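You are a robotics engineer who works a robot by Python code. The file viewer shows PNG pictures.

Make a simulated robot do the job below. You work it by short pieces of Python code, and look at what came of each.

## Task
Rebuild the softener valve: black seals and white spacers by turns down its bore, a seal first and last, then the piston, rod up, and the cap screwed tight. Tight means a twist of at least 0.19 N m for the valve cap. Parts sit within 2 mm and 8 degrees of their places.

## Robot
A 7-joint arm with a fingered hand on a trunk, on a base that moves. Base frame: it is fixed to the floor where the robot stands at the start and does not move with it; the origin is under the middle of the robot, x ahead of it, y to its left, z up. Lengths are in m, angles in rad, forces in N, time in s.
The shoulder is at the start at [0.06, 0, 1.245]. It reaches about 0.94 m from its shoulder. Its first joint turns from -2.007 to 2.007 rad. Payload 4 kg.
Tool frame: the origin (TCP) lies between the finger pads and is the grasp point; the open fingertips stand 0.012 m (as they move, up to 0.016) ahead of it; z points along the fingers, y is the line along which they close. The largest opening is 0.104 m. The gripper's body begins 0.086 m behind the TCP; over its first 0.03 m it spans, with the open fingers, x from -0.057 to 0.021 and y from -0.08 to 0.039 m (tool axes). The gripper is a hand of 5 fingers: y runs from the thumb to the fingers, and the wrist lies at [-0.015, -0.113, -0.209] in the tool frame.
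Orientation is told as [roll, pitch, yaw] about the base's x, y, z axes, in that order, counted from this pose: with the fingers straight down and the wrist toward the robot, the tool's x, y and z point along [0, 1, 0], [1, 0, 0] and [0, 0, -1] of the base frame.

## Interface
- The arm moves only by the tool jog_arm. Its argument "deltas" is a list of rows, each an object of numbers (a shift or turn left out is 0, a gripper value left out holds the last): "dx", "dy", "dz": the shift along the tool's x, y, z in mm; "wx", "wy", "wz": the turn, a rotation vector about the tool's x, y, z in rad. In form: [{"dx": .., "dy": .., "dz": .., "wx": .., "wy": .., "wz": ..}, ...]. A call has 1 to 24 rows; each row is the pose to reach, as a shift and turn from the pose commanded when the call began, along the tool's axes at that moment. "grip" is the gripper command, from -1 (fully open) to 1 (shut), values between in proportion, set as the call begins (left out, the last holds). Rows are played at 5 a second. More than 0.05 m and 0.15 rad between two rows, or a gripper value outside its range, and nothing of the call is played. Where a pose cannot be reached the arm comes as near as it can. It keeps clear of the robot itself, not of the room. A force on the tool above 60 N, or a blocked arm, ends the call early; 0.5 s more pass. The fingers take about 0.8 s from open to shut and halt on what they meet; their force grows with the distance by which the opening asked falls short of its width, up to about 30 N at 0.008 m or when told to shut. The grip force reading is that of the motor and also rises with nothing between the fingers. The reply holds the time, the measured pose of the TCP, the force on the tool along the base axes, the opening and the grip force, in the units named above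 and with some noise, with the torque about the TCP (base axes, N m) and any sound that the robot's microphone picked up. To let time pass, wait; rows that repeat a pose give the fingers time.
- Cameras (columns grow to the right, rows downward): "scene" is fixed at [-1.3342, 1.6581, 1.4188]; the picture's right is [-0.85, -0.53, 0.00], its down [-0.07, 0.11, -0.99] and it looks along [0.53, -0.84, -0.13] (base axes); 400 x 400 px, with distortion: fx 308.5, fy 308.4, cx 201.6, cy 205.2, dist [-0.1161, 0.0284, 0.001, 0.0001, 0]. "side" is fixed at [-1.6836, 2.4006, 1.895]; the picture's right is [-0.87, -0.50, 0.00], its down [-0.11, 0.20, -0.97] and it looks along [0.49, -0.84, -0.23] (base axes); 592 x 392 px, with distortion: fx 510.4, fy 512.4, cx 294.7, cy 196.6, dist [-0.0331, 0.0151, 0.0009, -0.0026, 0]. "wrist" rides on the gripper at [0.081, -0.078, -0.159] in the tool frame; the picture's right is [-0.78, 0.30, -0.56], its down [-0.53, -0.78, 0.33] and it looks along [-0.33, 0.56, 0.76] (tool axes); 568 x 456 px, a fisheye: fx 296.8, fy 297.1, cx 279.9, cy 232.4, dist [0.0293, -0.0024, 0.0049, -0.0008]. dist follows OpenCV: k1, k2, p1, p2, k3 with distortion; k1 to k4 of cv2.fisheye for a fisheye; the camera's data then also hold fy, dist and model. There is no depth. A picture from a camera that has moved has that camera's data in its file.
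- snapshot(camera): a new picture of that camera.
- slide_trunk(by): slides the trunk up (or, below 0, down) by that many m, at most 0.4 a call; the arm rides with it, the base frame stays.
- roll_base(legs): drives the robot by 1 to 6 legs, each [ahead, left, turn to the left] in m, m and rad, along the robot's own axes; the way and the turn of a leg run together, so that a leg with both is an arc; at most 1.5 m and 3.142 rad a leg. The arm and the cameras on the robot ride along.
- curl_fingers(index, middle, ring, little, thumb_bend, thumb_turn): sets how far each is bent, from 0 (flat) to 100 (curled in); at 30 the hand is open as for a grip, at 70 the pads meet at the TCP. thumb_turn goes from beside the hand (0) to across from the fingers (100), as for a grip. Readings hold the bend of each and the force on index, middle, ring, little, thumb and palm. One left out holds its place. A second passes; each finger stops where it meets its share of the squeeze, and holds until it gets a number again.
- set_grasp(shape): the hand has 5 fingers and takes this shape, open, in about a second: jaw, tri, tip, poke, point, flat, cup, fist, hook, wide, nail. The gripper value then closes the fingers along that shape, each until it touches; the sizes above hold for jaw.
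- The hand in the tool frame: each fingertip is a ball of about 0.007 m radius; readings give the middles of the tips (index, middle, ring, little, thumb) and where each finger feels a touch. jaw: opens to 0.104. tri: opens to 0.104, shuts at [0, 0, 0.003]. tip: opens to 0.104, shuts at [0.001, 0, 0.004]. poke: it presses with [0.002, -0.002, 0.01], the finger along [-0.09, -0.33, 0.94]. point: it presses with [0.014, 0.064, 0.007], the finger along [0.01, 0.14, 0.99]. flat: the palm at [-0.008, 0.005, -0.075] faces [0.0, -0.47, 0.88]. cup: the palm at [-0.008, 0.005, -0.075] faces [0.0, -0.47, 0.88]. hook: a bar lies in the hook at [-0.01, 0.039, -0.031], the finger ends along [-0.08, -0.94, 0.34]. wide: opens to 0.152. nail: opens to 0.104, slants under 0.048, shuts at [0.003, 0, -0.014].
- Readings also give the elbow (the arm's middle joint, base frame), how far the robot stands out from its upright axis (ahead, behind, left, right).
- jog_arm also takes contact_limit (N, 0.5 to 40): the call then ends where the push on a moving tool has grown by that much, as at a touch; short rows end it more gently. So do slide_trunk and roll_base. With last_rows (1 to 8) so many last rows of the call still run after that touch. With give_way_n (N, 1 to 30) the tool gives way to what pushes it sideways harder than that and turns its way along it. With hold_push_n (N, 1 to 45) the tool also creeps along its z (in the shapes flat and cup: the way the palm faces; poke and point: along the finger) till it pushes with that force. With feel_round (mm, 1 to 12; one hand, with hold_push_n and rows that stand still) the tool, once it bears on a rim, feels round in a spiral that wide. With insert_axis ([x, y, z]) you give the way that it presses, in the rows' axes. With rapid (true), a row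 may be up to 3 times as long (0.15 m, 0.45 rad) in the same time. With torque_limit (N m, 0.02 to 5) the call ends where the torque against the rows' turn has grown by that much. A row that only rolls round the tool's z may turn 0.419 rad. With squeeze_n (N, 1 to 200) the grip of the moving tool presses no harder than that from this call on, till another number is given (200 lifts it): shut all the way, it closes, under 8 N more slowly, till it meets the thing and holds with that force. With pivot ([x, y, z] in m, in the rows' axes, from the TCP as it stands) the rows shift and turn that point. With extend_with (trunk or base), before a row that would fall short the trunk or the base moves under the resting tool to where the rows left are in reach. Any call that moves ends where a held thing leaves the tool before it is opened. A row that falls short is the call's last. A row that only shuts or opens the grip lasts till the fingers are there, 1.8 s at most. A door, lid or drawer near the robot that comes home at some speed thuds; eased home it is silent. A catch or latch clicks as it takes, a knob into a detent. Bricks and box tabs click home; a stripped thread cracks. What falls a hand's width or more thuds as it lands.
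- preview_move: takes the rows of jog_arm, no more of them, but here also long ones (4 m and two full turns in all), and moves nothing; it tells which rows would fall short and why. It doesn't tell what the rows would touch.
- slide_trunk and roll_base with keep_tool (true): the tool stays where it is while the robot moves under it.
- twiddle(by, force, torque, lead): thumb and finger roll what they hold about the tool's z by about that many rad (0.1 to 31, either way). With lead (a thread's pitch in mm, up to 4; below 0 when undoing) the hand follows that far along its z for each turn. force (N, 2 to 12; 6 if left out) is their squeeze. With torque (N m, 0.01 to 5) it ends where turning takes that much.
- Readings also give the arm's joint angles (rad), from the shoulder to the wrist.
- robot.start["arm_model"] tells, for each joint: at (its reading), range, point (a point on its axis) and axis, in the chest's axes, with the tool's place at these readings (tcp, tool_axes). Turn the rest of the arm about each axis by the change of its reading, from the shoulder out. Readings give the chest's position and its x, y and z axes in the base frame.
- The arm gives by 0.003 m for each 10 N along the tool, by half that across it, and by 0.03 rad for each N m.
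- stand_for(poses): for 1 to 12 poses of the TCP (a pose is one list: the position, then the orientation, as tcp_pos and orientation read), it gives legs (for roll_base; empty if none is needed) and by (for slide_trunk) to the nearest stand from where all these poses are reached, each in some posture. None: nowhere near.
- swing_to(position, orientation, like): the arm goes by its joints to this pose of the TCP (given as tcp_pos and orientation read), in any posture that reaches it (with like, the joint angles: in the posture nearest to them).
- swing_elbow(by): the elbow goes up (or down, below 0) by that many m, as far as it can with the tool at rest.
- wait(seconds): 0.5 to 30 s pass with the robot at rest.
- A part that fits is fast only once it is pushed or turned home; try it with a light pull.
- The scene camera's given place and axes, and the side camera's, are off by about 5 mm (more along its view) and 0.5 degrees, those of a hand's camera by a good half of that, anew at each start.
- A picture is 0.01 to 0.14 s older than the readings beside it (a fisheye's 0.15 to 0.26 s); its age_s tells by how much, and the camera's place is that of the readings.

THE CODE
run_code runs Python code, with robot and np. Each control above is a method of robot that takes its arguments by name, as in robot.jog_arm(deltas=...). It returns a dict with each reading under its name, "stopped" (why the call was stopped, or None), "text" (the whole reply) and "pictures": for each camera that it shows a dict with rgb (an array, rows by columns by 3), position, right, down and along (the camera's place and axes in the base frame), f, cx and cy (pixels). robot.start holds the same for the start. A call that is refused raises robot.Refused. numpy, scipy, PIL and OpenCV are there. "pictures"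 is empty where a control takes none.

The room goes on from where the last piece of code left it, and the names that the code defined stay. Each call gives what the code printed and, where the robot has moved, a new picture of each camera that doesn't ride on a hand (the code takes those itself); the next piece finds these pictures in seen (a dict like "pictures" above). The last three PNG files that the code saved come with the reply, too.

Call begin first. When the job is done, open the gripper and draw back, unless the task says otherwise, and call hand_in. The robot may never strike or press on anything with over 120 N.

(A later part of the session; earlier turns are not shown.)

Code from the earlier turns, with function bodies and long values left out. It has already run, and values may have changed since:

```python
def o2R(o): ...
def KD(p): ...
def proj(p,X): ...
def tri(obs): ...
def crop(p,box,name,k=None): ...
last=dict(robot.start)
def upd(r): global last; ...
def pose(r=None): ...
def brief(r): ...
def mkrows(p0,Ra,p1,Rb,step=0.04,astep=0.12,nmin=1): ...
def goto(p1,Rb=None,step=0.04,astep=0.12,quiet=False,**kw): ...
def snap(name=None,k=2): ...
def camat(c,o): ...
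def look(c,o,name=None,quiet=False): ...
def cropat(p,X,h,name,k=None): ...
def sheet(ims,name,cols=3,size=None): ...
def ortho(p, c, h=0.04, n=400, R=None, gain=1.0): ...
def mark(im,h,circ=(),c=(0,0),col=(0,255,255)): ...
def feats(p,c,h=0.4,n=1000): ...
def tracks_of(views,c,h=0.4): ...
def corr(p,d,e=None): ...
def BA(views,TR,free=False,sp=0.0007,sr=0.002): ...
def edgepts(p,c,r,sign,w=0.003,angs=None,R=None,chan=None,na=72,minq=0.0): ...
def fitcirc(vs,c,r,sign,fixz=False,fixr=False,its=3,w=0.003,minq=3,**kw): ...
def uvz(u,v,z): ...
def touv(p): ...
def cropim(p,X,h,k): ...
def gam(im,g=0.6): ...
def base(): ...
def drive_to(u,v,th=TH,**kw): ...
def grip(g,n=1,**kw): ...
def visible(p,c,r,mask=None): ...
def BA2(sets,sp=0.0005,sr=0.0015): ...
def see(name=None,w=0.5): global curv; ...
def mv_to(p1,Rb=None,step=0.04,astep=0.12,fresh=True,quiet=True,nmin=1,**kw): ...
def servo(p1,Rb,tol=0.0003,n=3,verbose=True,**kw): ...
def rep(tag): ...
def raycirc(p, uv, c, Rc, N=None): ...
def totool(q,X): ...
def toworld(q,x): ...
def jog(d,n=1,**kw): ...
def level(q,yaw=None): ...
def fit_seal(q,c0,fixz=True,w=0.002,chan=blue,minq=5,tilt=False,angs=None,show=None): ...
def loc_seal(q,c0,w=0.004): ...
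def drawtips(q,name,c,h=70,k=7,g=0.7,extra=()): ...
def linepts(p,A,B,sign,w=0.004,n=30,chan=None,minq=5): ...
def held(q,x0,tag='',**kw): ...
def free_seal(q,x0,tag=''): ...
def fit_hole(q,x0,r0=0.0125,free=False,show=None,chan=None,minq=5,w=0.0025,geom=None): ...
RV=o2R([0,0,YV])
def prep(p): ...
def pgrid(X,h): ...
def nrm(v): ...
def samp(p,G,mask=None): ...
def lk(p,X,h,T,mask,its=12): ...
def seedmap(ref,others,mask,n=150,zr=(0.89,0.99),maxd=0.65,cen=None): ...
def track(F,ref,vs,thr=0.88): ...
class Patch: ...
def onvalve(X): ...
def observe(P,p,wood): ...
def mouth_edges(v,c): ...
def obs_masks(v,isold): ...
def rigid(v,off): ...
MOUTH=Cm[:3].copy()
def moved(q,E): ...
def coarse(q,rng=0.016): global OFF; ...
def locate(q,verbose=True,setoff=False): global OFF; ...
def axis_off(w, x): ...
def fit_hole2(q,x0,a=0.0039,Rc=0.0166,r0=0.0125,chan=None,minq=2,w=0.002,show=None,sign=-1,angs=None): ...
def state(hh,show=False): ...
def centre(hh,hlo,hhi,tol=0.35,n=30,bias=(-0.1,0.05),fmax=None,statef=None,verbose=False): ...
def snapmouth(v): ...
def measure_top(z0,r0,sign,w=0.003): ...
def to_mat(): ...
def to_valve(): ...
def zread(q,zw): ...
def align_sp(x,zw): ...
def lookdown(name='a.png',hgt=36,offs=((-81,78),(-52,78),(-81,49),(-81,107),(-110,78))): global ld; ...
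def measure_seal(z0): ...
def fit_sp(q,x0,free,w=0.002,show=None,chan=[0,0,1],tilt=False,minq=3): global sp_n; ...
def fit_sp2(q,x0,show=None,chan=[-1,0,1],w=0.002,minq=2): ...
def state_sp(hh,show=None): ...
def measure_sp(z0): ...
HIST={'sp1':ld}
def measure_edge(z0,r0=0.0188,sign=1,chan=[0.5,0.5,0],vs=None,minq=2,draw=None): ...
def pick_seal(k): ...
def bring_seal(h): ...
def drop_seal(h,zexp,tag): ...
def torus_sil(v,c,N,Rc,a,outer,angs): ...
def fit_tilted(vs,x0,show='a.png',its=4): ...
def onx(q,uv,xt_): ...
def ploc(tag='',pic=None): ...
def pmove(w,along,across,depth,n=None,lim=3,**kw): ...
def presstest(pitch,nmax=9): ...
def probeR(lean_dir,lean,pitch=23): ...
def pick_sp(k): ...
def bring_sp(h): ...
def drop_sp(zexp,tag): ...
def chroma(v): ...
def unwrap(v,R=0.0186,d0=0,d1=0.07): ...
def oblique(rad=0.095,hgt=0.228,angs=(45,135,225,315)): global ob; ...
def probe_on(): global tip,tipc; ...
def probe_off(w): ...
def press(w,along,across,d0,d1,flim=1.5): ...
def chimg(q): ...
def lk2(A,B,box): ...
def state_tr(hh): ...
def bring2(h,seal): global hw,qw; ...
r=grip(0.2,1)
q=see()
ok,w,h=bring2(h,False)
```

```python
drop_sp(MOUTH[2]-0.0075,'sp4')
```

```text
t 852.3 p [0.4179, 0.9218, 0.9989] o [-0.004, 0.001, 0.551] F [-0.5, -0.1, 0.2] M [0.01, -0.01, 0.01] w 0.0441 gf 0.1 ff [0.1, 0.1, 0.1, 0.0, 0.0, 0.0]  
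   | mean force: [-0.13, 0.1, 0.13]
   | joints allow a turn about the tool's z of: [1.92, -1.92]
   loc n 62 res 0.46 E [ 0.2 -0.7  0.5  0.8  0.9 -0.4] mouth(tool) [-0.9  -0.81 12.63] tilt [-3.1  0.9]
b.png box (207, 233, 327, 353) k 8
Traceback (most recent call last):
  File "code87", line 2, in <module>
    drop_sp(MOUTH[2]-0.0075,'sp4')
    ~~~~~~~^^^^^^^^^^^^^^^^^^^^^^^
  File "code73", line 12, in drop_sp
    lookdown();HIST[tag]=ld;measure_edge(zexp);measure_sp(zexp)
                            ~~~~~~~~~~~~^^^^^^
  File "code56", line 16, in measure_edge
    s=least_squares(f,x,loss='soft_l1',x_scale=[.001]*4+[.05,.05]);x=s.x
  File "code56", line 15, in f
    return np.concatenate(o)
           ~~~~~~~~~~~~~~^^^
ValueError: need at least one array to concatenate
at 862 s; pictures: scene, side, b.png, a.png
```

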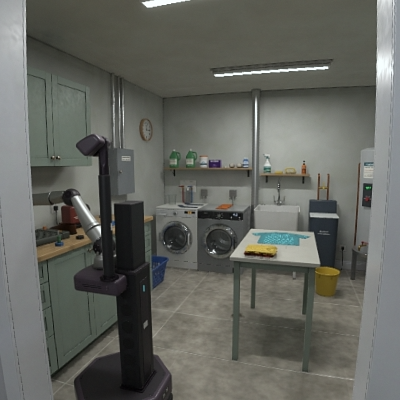

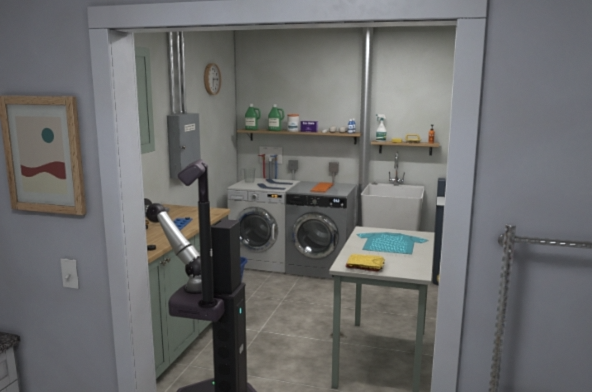

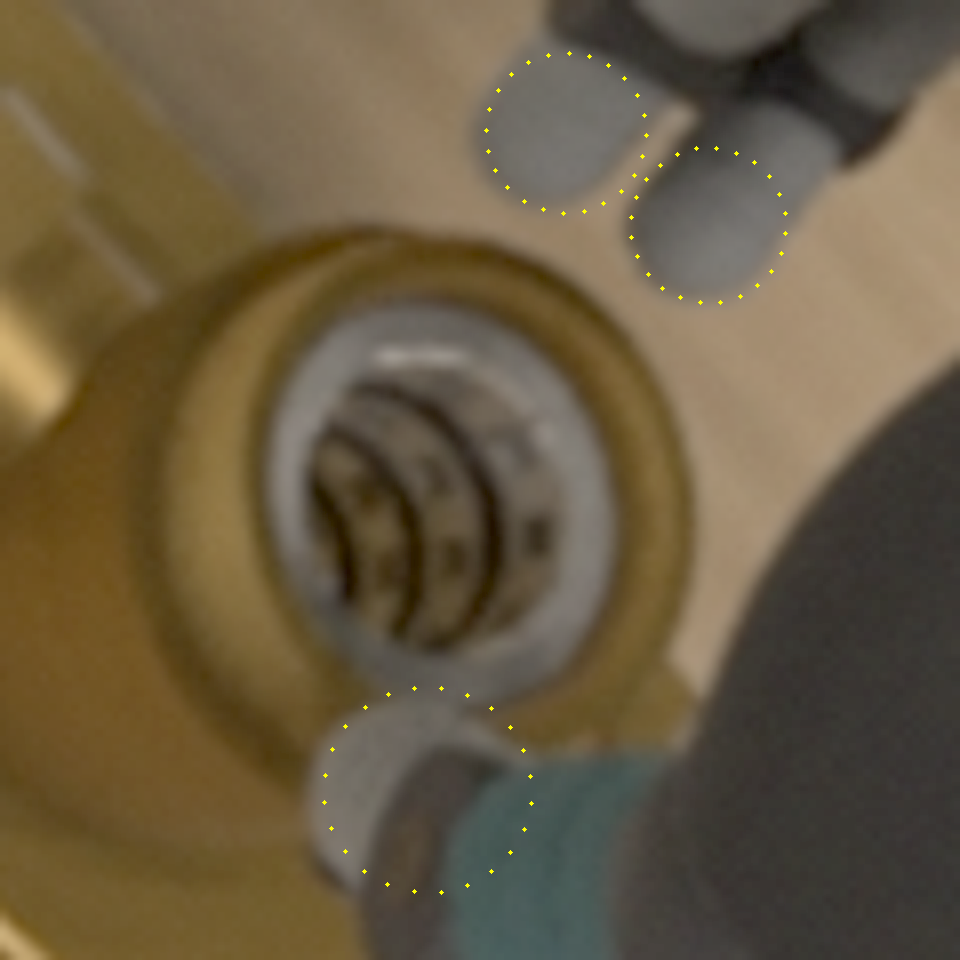

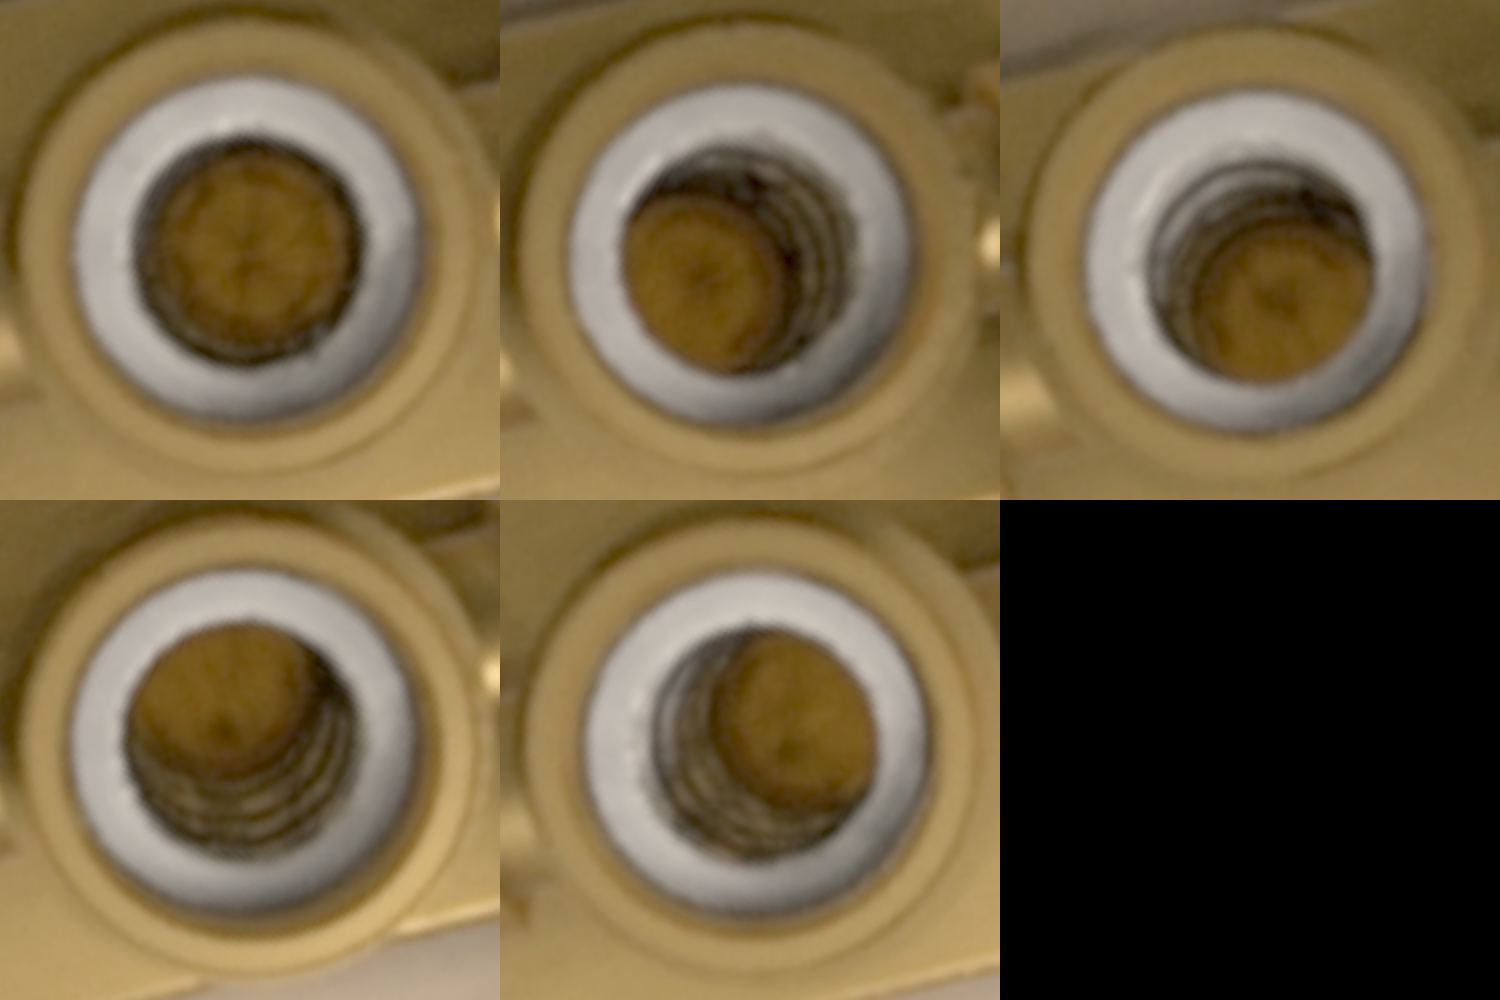

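```python
print(fitcirc(ld,[MOUTH[0],MOUTH[1],MOUTH[2]-0.008],0.01875,-1,chan=[0,0,1],w=0.0015)[0]-MOUTH)
to_mat()
h=pick_seal(4)
```

```text
[ 0.0001  0.0002 -0.008 ]
t 868.4 p [0.6642, -0.139, 1.0993] o [0.002, 0.005, 0.398] F [-0.2, -0.4, 0.1] M [-0.04, -0.01, 0.0] w 0.0442 gf 0.1 ff [0.0, 0.0, 0.0, 0.0, 0.0, 0.0]  
   base [ 0.0192 -0.3776  0.    ] 0.255
   peg(tool) [-2.6  -2.34 45.58] seal [-2.7  -1.96 47.18] free [-2.82 -1.86 47.45] worldz 0.9189 res 0.06 0.1 72 63
   peg(tool) [-0.06 -0.31 19.02] seal [-0.16  0.04 20.62] free [-0.32  0.19 20.99] worldz 0.9191 res 0.06 0.07 72 67
   peg(tool) [ 1.02 -1.61  7.27] seal [ 0.85 -1.21  8.87] free [ 0.45 -0.86  9.7 ] worldz 0.9197 res 0.07 0.1 72 69
   peg(tool) [-0.02 -2.01  4.86] seal [-0.06 -1.66  6.46] free [-0.32 -1.44  6.96] worldz 0.9187 res 0.07 0.08 72 70
   peg(tool) [ 0.07 -0.24  3.  ] seal [-0.05  0.23  4.6 ] free [-0.51  0.62  5.55] worldz 0.9187 res 0.07 0.11 72 68
   peg(tool) [ 0.4  -1.22  3.27] seal [ 0.21 -0.76  4.87] free [-0.23 -0.38  5.8 ] worldz 0.9194 res 0.07 0.12 72 70
  reading-minus-size [ 0.38 -0.88 -0.73 -0.29] pre [-0.01 -0.57  5.34]
gripped ring(tool) [-0.12 -1.25  5.34] free [-0.93 -0.46  7.03] tilt [-0.5 -1. ] res 0.09 51 w 0.0293 ff [1.8, 1.3, 0.1, 0.1, 3.1, 0.0]
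a.png box (222, 242, 322, 342) k 8
lifted ring(tool) [ 0.05 -1.45  5.33] free [-0.48 -1.15  6.17] tilt [ 2.1 -0.9] res 0.16 45 w 0.0291 ff [1.8, 1.2, 0.1, 0.0, 3.1, 0.1]
at 883 s; pictures: scene, side, a.png
```

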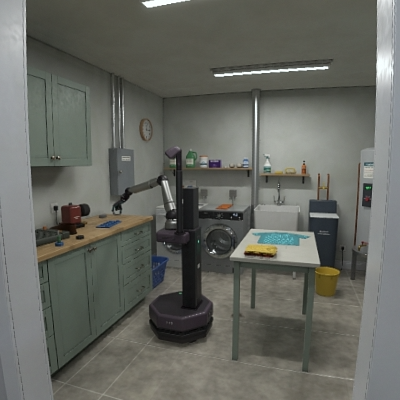

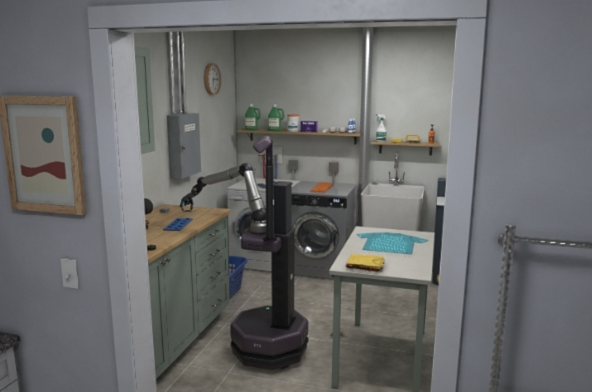

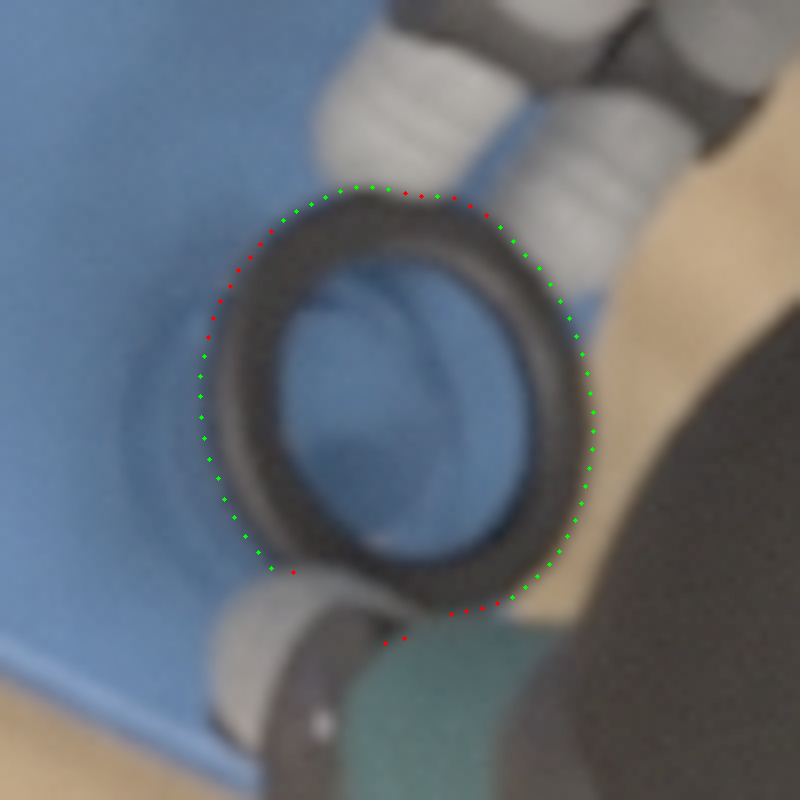

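```python
ok,w,h=bring2(h,True)
x2=fit_hole2(w,h,chan=[1,0,0]);print(x2)
if ok and np.linalg.norm(x2[0]-h)<0.0007:
    r=grip(0.2,1);brief(r);q=see();qd=locate(q);drawtips(qd,'b.png',MOUTH,h=60,k=8,g=0.6)
    lookdown();HIST['s5']=ld
```

```text
t 890.7 p [0.3832, 0.8227, 1.0977] o [0.002, 0.001, 0.418] F [0.5, 1.0, 0.0] M [0.03, -0.02, 0.0] w 0.0291 gf 3.0 ff [1.9, 1.3, 0.0, 0.0, 3.0, 0.0]  
   | touch: [[0.0064, 0.0163, 0.0038], [-0.0059, 0.0172, 0.0032], -, -, [-0.0006, -0.0192, 0.0028]]
   base [0.0104 0.6427 0.    ] 0.253
   hole [-0.23 -1.15  5.33] Rc,a 16.16 3.39 res 0.06 72
coarse (np.float64(0.9556662495614212), np.float64(0.0), np.float64(0.0))
   loc n 65 res 0.38 E [ 0.4 -0.2 -0.3  0.9 -1.  -0.7] mouth(tool) [-2.56  1.06 38.86] tilt [ 2.2 -2.8]
   loc n 64 res 0.51 E [ 0.9  0.1 -1.1  0.3  2.   1.9] mouth(tool) [ 0.43 -1.93 23.24] tilt [ 2.5 -3.2]
   shift px [-0.25  0.32] [ 0.39 -0.43] x [-0.26 -1.09  5.33]  => off [ 0.74 -0.79] h 17.9 [1.8, 1.3, 0.1, 0.1, 3.1, 0.0]
   loc n 64 res 0.47 E [-1.1  0.1 -0.5  1.1  0.5 -1.1] mouth(tool) [-0.59 -0.93 16.26] tilt [ 2.7 -3.3]
   shift px [-0.41  0.4 ] [0.48 0.11] x [-0.31 -1.3   5.33]  => off [-0.25  0.4 ] h 10.93 [1.8, 1.3, 0.0, 0.1, 3.1, 0.0]
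0 off [-0.17  0.47] h 10.81 x [-0.29 -1.38  5.33] [1.8, 1.2, 0.0, 0.0, 3.0, 0.0]
1 off [1.14 0.93] h 7.51 x [-0.36 -1.42  5.33] [1.7, 1.3, 0.0, 0.0, 3.1, 0.0]
2 off [ 0.31 -0.5 ] h 8.87 x [-0.33 -1.38  5.33] [1.7, 1.3, 0.1, 0.0, 3.1, 0.0]
3 off [ 0.39 -0.45] h 8.78 x [-0.33 -1.35  5.33] [1.9, 1.4, 0.0, 0.0, 3.0, 0.1]
4 off [-0.34 -0.75] h 7.66 x [-0.31 -1.42  5.33] [1.8, 1.2, 0.1, 0.0, 3.1, 0.1]
5 off [-0.42 -0.79] h 7.64 x [-0.3  -1.44  5.33] [1.7, 1.3, 0.0, 0.1, 3.1, 0.0]
6 off [0.41 0.05] h 6.62 x [-0.32 -1.42  5.33] [1.8, 1.3, 0.0, 0.0, 3.1, 0.0]
7 off [-0.19 -0.3 ] h 8.04 x [-0.35 -1.4   5.33] [1.8, 1.4, 0.0, 0.0, 3.1, 0.1]
(array([-0.0004, -0.0012,  0.0053]), np.float64(0.01662615735519138), np.float64(0.11241556425952132), 55)
t 905.2 p [0.4191, 0.9234, 0.9962] o [0.001, -0.003, 0.549] F [-0.4, -0.6, -0.1] M [-0.01, -0.03, -0.03] w 0.04 gf 0.1 ff [0.0, 0.0, 0.0, 0.1, 0.0, 0.0]  
   | mean force: [-0.18, 0.14, -0.04]
   | joints allow a turn about the tool's z of: [2.094, -1.92]
   loc n 61 res 0.51 E [ 0.5 -0.5  0.2 -0.6  0.2  1.5] mouth(tool) [-0.55 -1.68 13.26] tilt [ 2.3 -3.1]
b.png box (206, 234, 326, 354) k 8
at 914 s; pictures: scene, side, b.png, a.png
```

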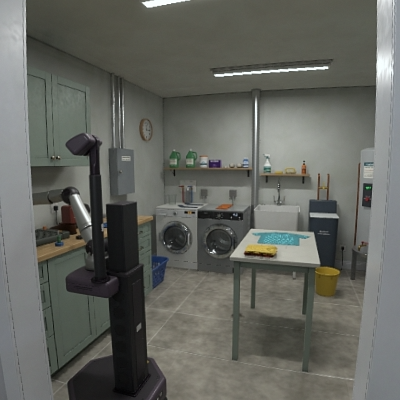

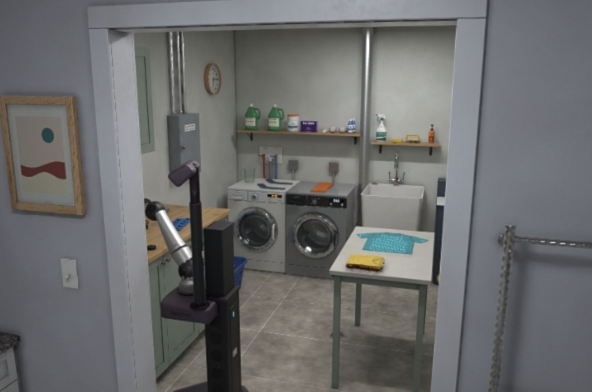

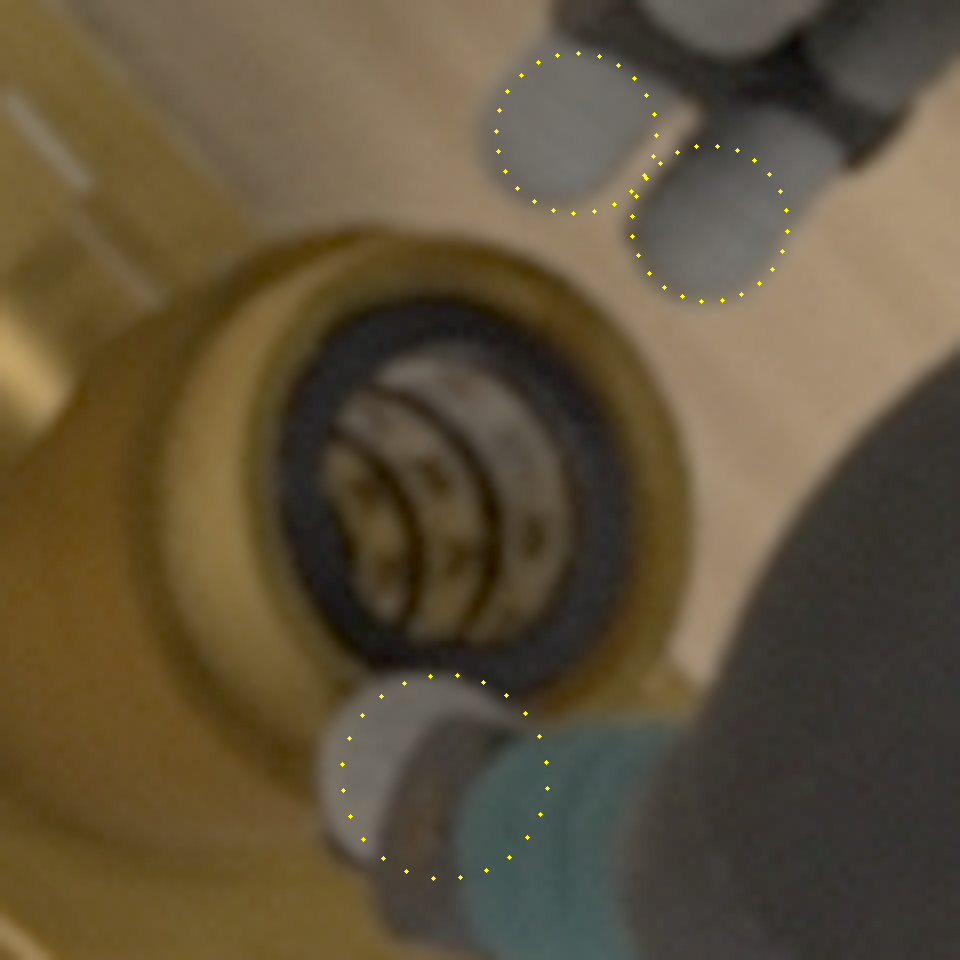

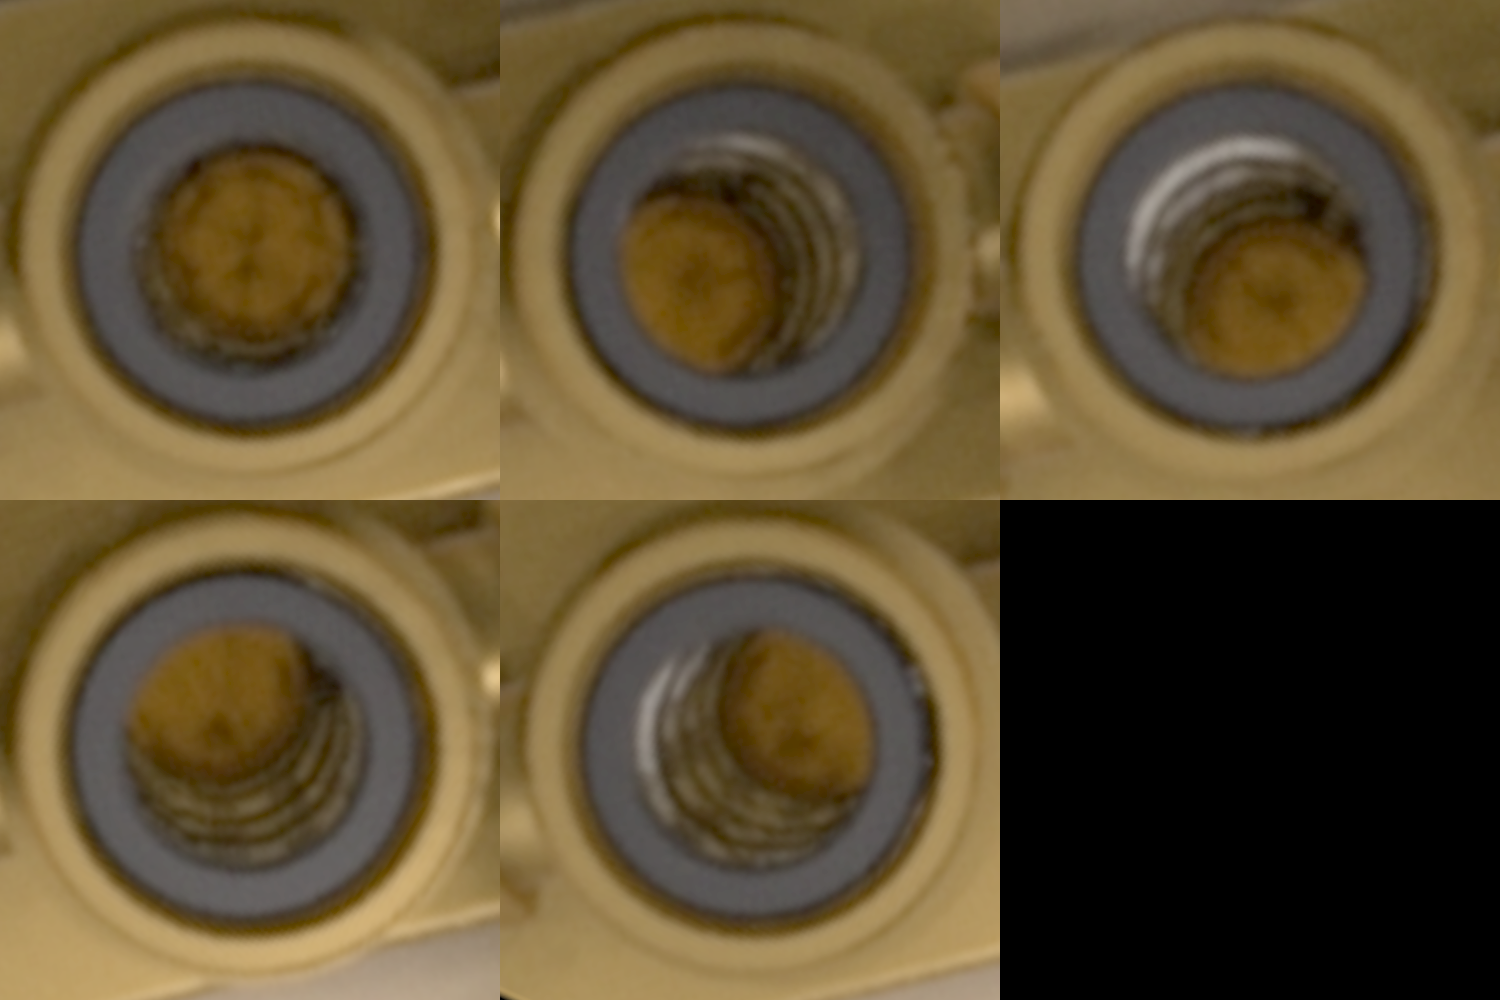

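```python
mv_to(MOUTH+[0.02,-0.05,0.09],RV)
drive_to(0.02,0.50)
RPi=o2R([0,0,0.3]);P0=np.array([0.4855,0.4979,0.998]);pv2=[]
for d in [(-81,78,-45),(-30,40,-45),(0,-30,-40),(-75,-30,-40),(-70,-110,-10),(0,0,-40)]:
    mv_to(P0+RPi@np.array(d)/1000,RPi);pv2.append(see(w=0.7))
sheet([gam(cropim(v,P0-[0,0,0.045],64,4),0.7) for v in pv2],'a.png');print(last['joint angles'])
```

```text
t 917.5 p [0.4834, 0.7395, 1.0721] o [0.001, 0.0, 0.548] F [0.2, 0.4, 0.2] M [0.0, 0.05, -0.01] w 0.0399 gf 0.2 ff [0.0, 0.0, 0.0, 0.1, 0.1, 0.1]  
   base [0.0226 0.5078 0.    ] 0.249
[1.066, 0.393, 0.883, 1.553, -0.126, 0.71, -0.305]
at 931 s; pictures: scene, side, a.png
```

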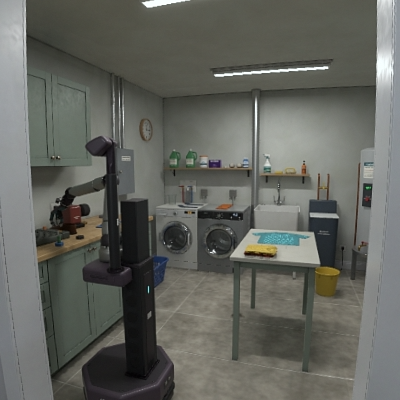

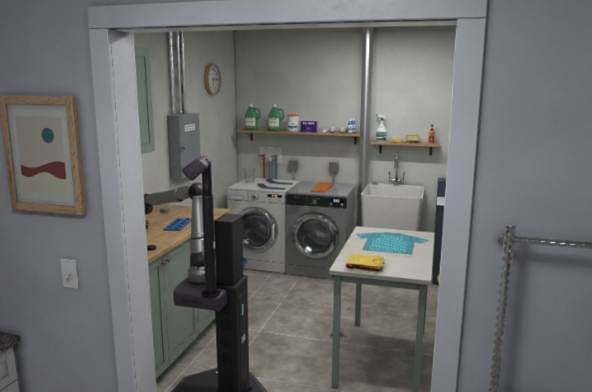

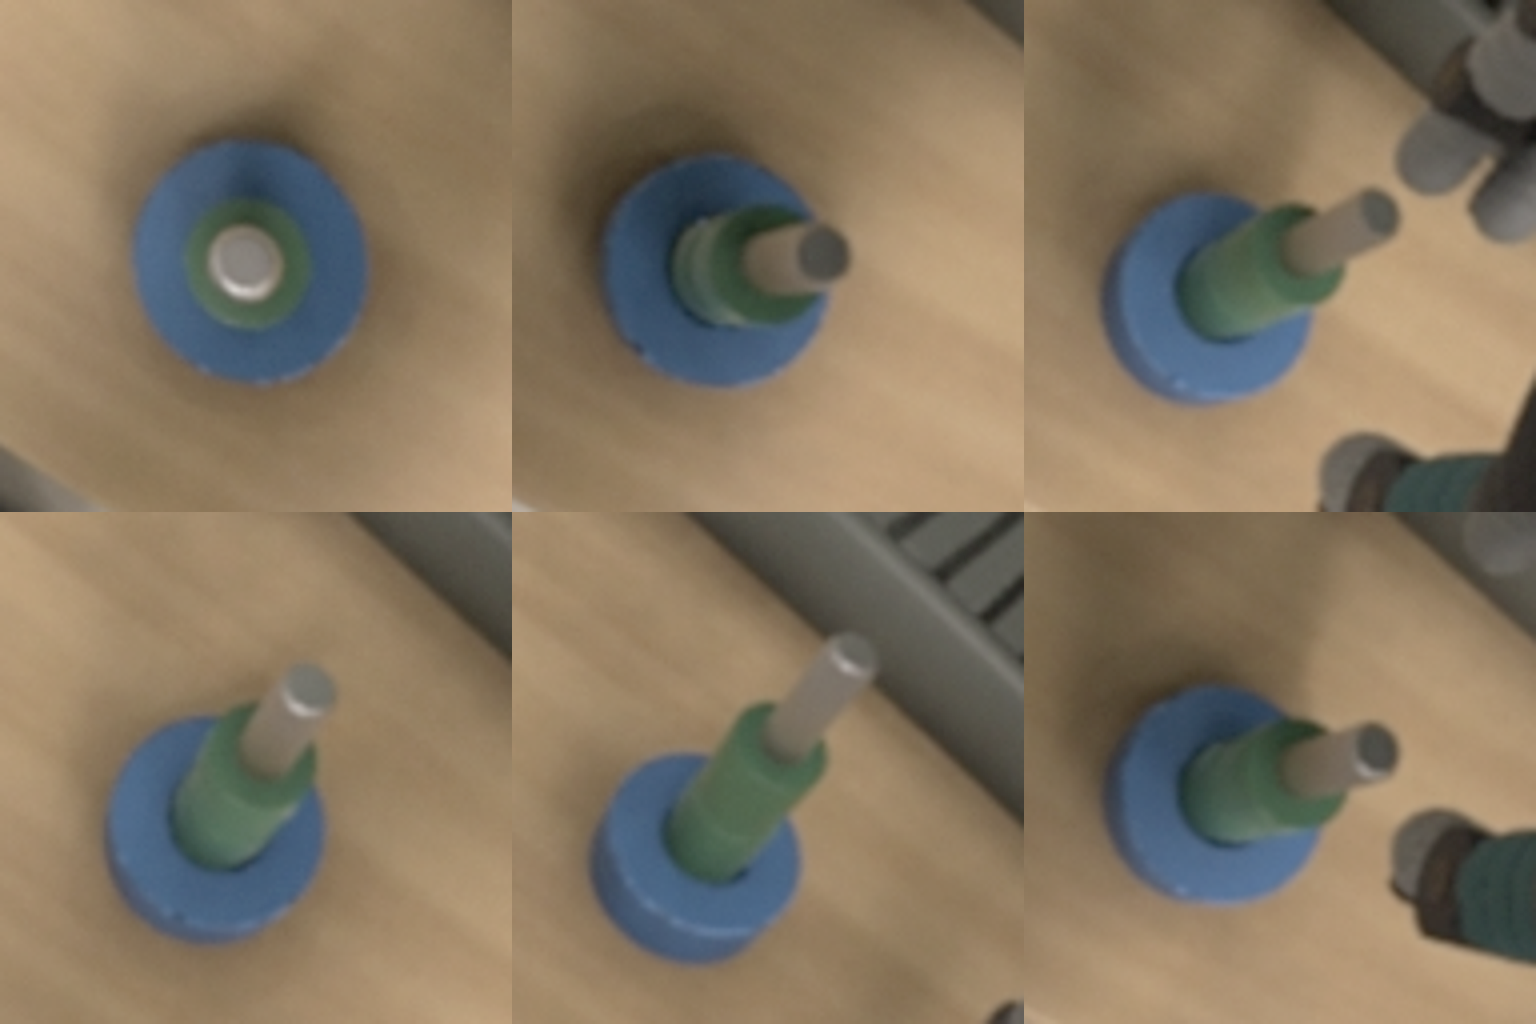

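```python
print(len(pv2), pv2[0].keys())
print(P0, RPi)
from PIL import Image
ims=[]
for q in pv2:
    ims.append(q['rgb'])
Image.fromarray(np.vstack([np.hstack(ims[:3]),np.hstack(ims[3:6])]).astype(np.uint8)).save('pv2.png')
```

```text
6 dict_keys(['position', 'right', 'down', 'along', 'f', 'cx', 'cy', 'fy', 'dist', 'model', 'age_s', 'rgb', 'tcp', 'tp', 'tR', 'r'])
[0.4855 0.4979 0.998 ] [[-0.2955  0.9553  0.    ]
 [ 0.9553  0.2955  0.    ]
 [ 0.      0.     -1.    ]]
at 931 s; pictures: pv2.png
```

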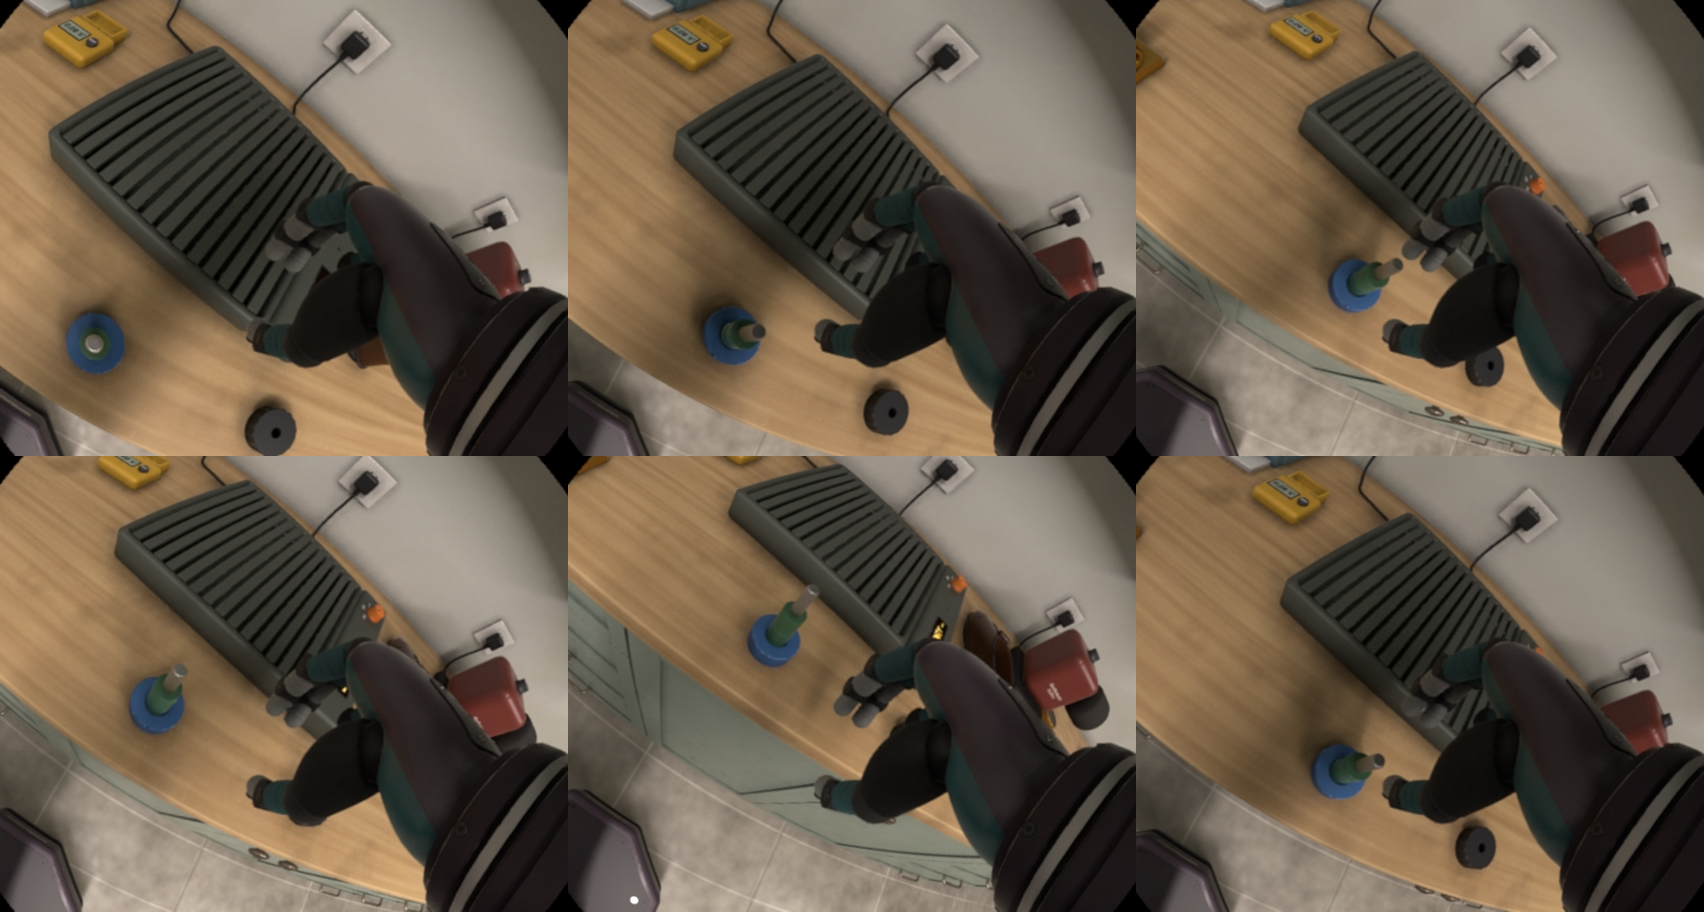

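```python
ims=[]
for q in pv2:
    im=cropim(q,np.array([P0[0],P0[1],0.955]),62,5)
    ims.append(im)
print(type(ims[0]), np.shape(ims[0]))
sheet(ims,'pcrops.png',3)
for q in pv2: print(np.round(q['position'],4), np.round(proj(q,P0),1), np.round(proj(q,np.array([P0[0],P0[1],0.955])),1))
```

```text
<class 'PIL.Image.Image'> (620, 620, 3)
[0.486  0.4982 1.2047] [[ 97.9 342.6]] [[ 98.  342.5]]
[0.4336 0.5369 1.1974] [[194.1 330. ]] [[178.2 332.8]]
[0.3558 0.5413 1.1975] [[261.1 263.3]] [[238.  275.2]]
[0.3826 0.4732 1.1944] [[182.2 214.1]] [[168.4 233.3]]
[0.3015 0.455  1.1676] [[246.7 134.9]] [[225.2 161.4]]
[0.3918 0.5519 1.1979] [[242.8 302.8]] [[220.6 309.5]]
at 931 s; pictures: pcrops.png
```

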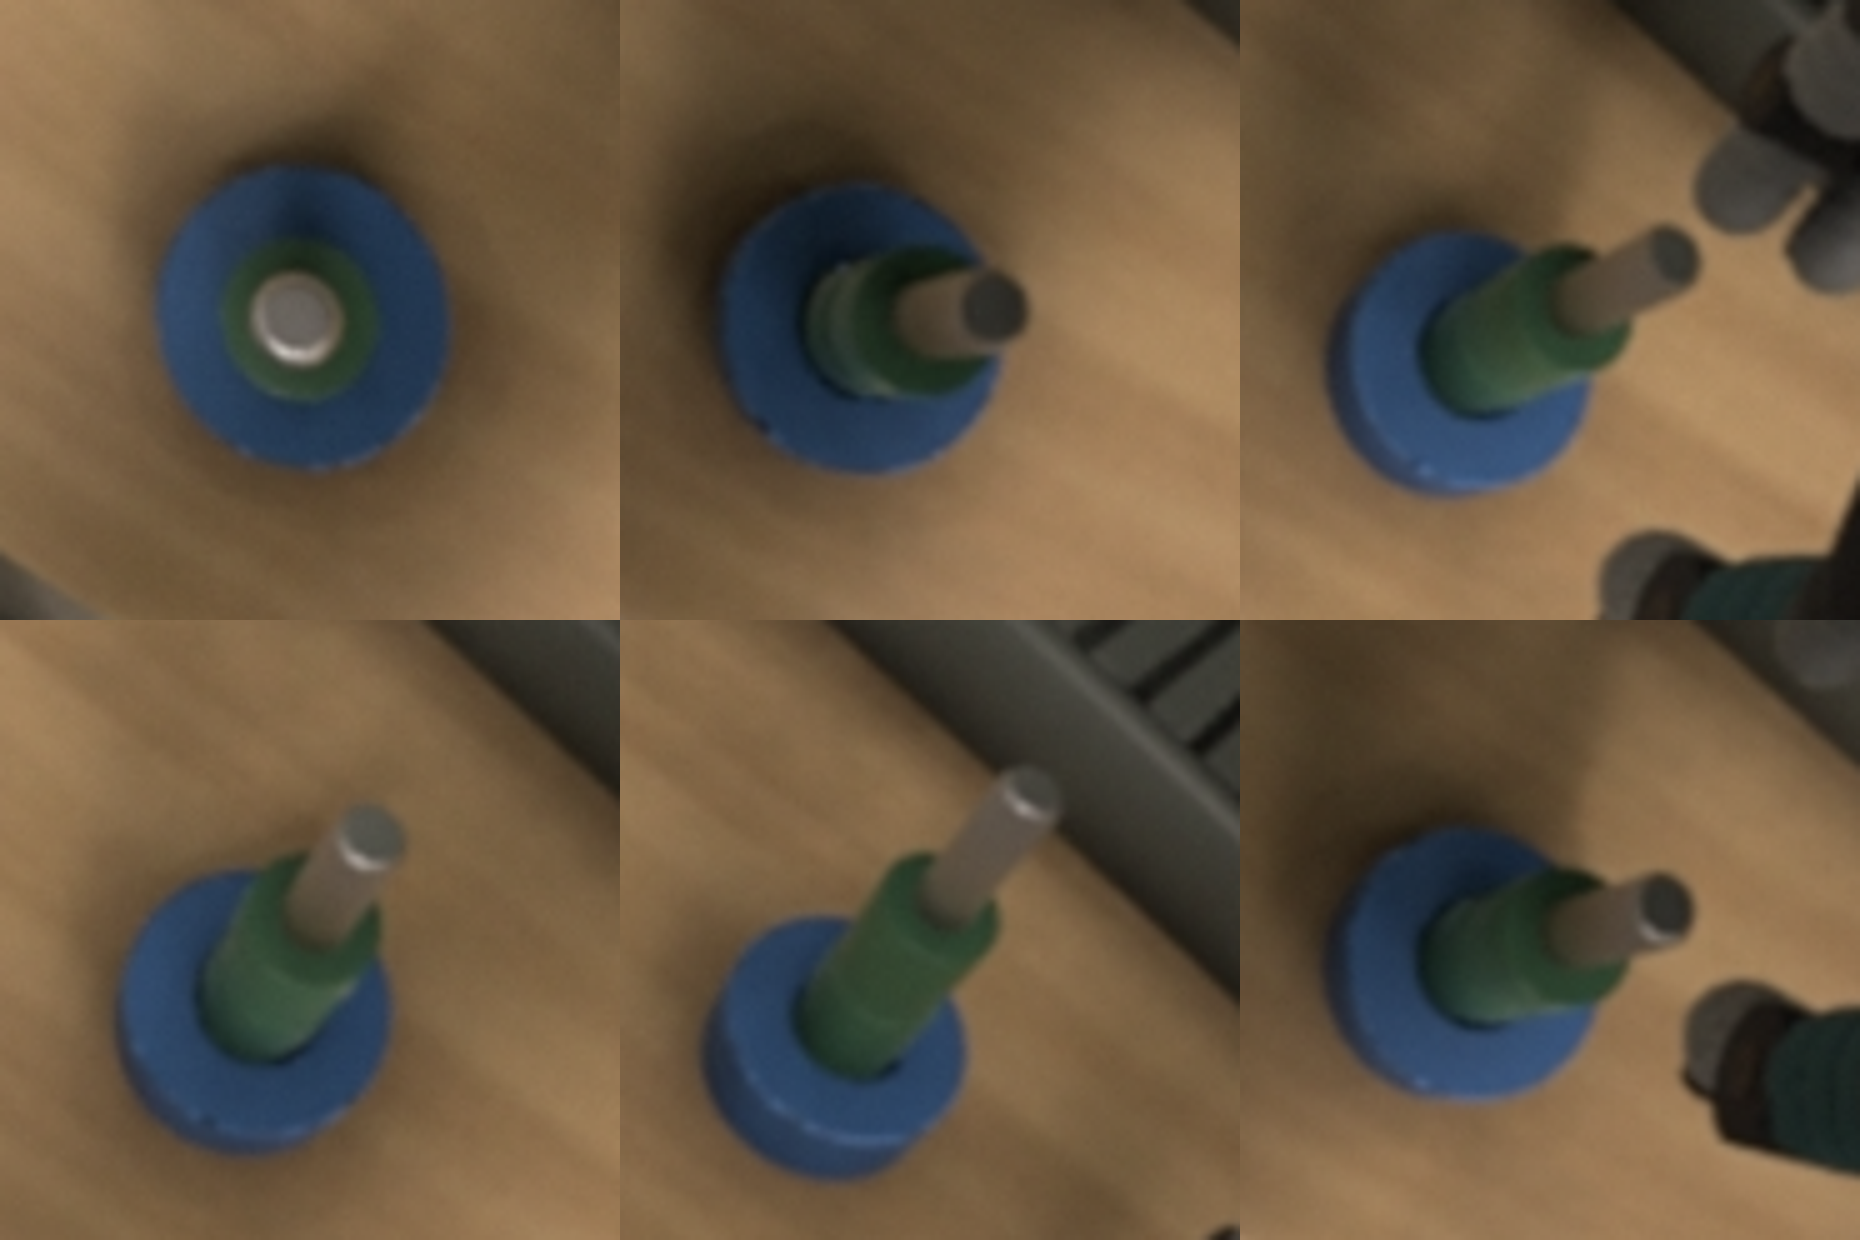

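```python
from PIL import ImageDraw
def cropxy(q,X,h):
    c=proj(q,X)[0]
    return int(round(c[0]))-h,int(round(c[1]))-h
def overlay(q,X,h,k,circs=(),lines=(),g=0.8):
    x0,y0=cropxy(q,X,h)
    im=Image.fromarray(q['rgb'].astype(np.uint8)).crop((x0,y0,x0+2*h,y0+2*h)).resize((2*h*k,2*h*k),Image.BICUBIC)
    a=np.asarray(im).astype(float)/255
    im=Image.fromarray((255*a**g).astype(np.uint8))
    d=ImageDraw.Draw(im)
    f=lambda P:[((u-x0+0.5)*k,(v-y0+0.5)*k) for u,v in proj(q,P)]
    for cc in circs:
        c,r,col=cc[:3]
        n=np.array(cc[3]) if len(cc)>3 else np.array([0,0,1.])
        e1=np.cross(n,[0,1,0.]);e1/=np.linalg.norm(e1);e2=np.cross(n,e1)
        t=np.linspace(0,2*np.pi,48)
        P=np.array(c)+r*(np.outer(np.cos(t),e1)+np.outer(np.sin(t),e2))
        for x,y in f(P): d.ellipse([x-1,y-1,x+1,y+1],fill=col)
    for a_,b_,col in lines:
        d.line(f(np.array([a_,b_])),fill=col)
    return im
Xc=np.array([P0[0],P0[1],0.955])
picks=[(297,318),(375,306),(433,259),(371,218),(410,172),(426,287)]
obs=[]
for q,pk in zip(pv2,picks):
    x0,y0=cropxy(q,Xc,62)
    obs.append((q,(x0+pk[0]/5-0.5,y0+pk[1]/5-0.5)))
res=tri(obs); print(res)
RT=np.array(res[0] if isinstance(res,tuple) else res)
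for q,uv in obs: print(np.round(proj(q,RT)[0]-uv,2))
ims=[overlay(q,Xc,62,5,[(RT,0.0055,'red'),([RT[0],RT[1],0.965],0.0055,'red'),([RT[0],RT[1],0.965],0.0115,'yellow'),([RT[0],RT[1],0.922],0.0115,'yellow'),([RT[0],RT[1],0.922],0.025,'cyan'),([RT[0],RT[1],0.899],0.025,'cyan')]) for q in pv2]
sheet(ims,'pcrops.png',3)
```

```text
(array([0.4828, 0.4986, 1.0011]), [array([-0.6,  1.6]), array([1.7, 0.2]), array([-1.4, -0.5]), array([ 0.5, -0.4]), array([1.5, 0.3]), array([-1.7, -0.9])])
[-0.64  1.62]
[1.75 0.21]
[-1.42 -0.53]
[ 0.47 -0.38]
[1.49 0.3 ]
[-1.74 -0.85]
at 931 s; pictures: pcrops.png
```

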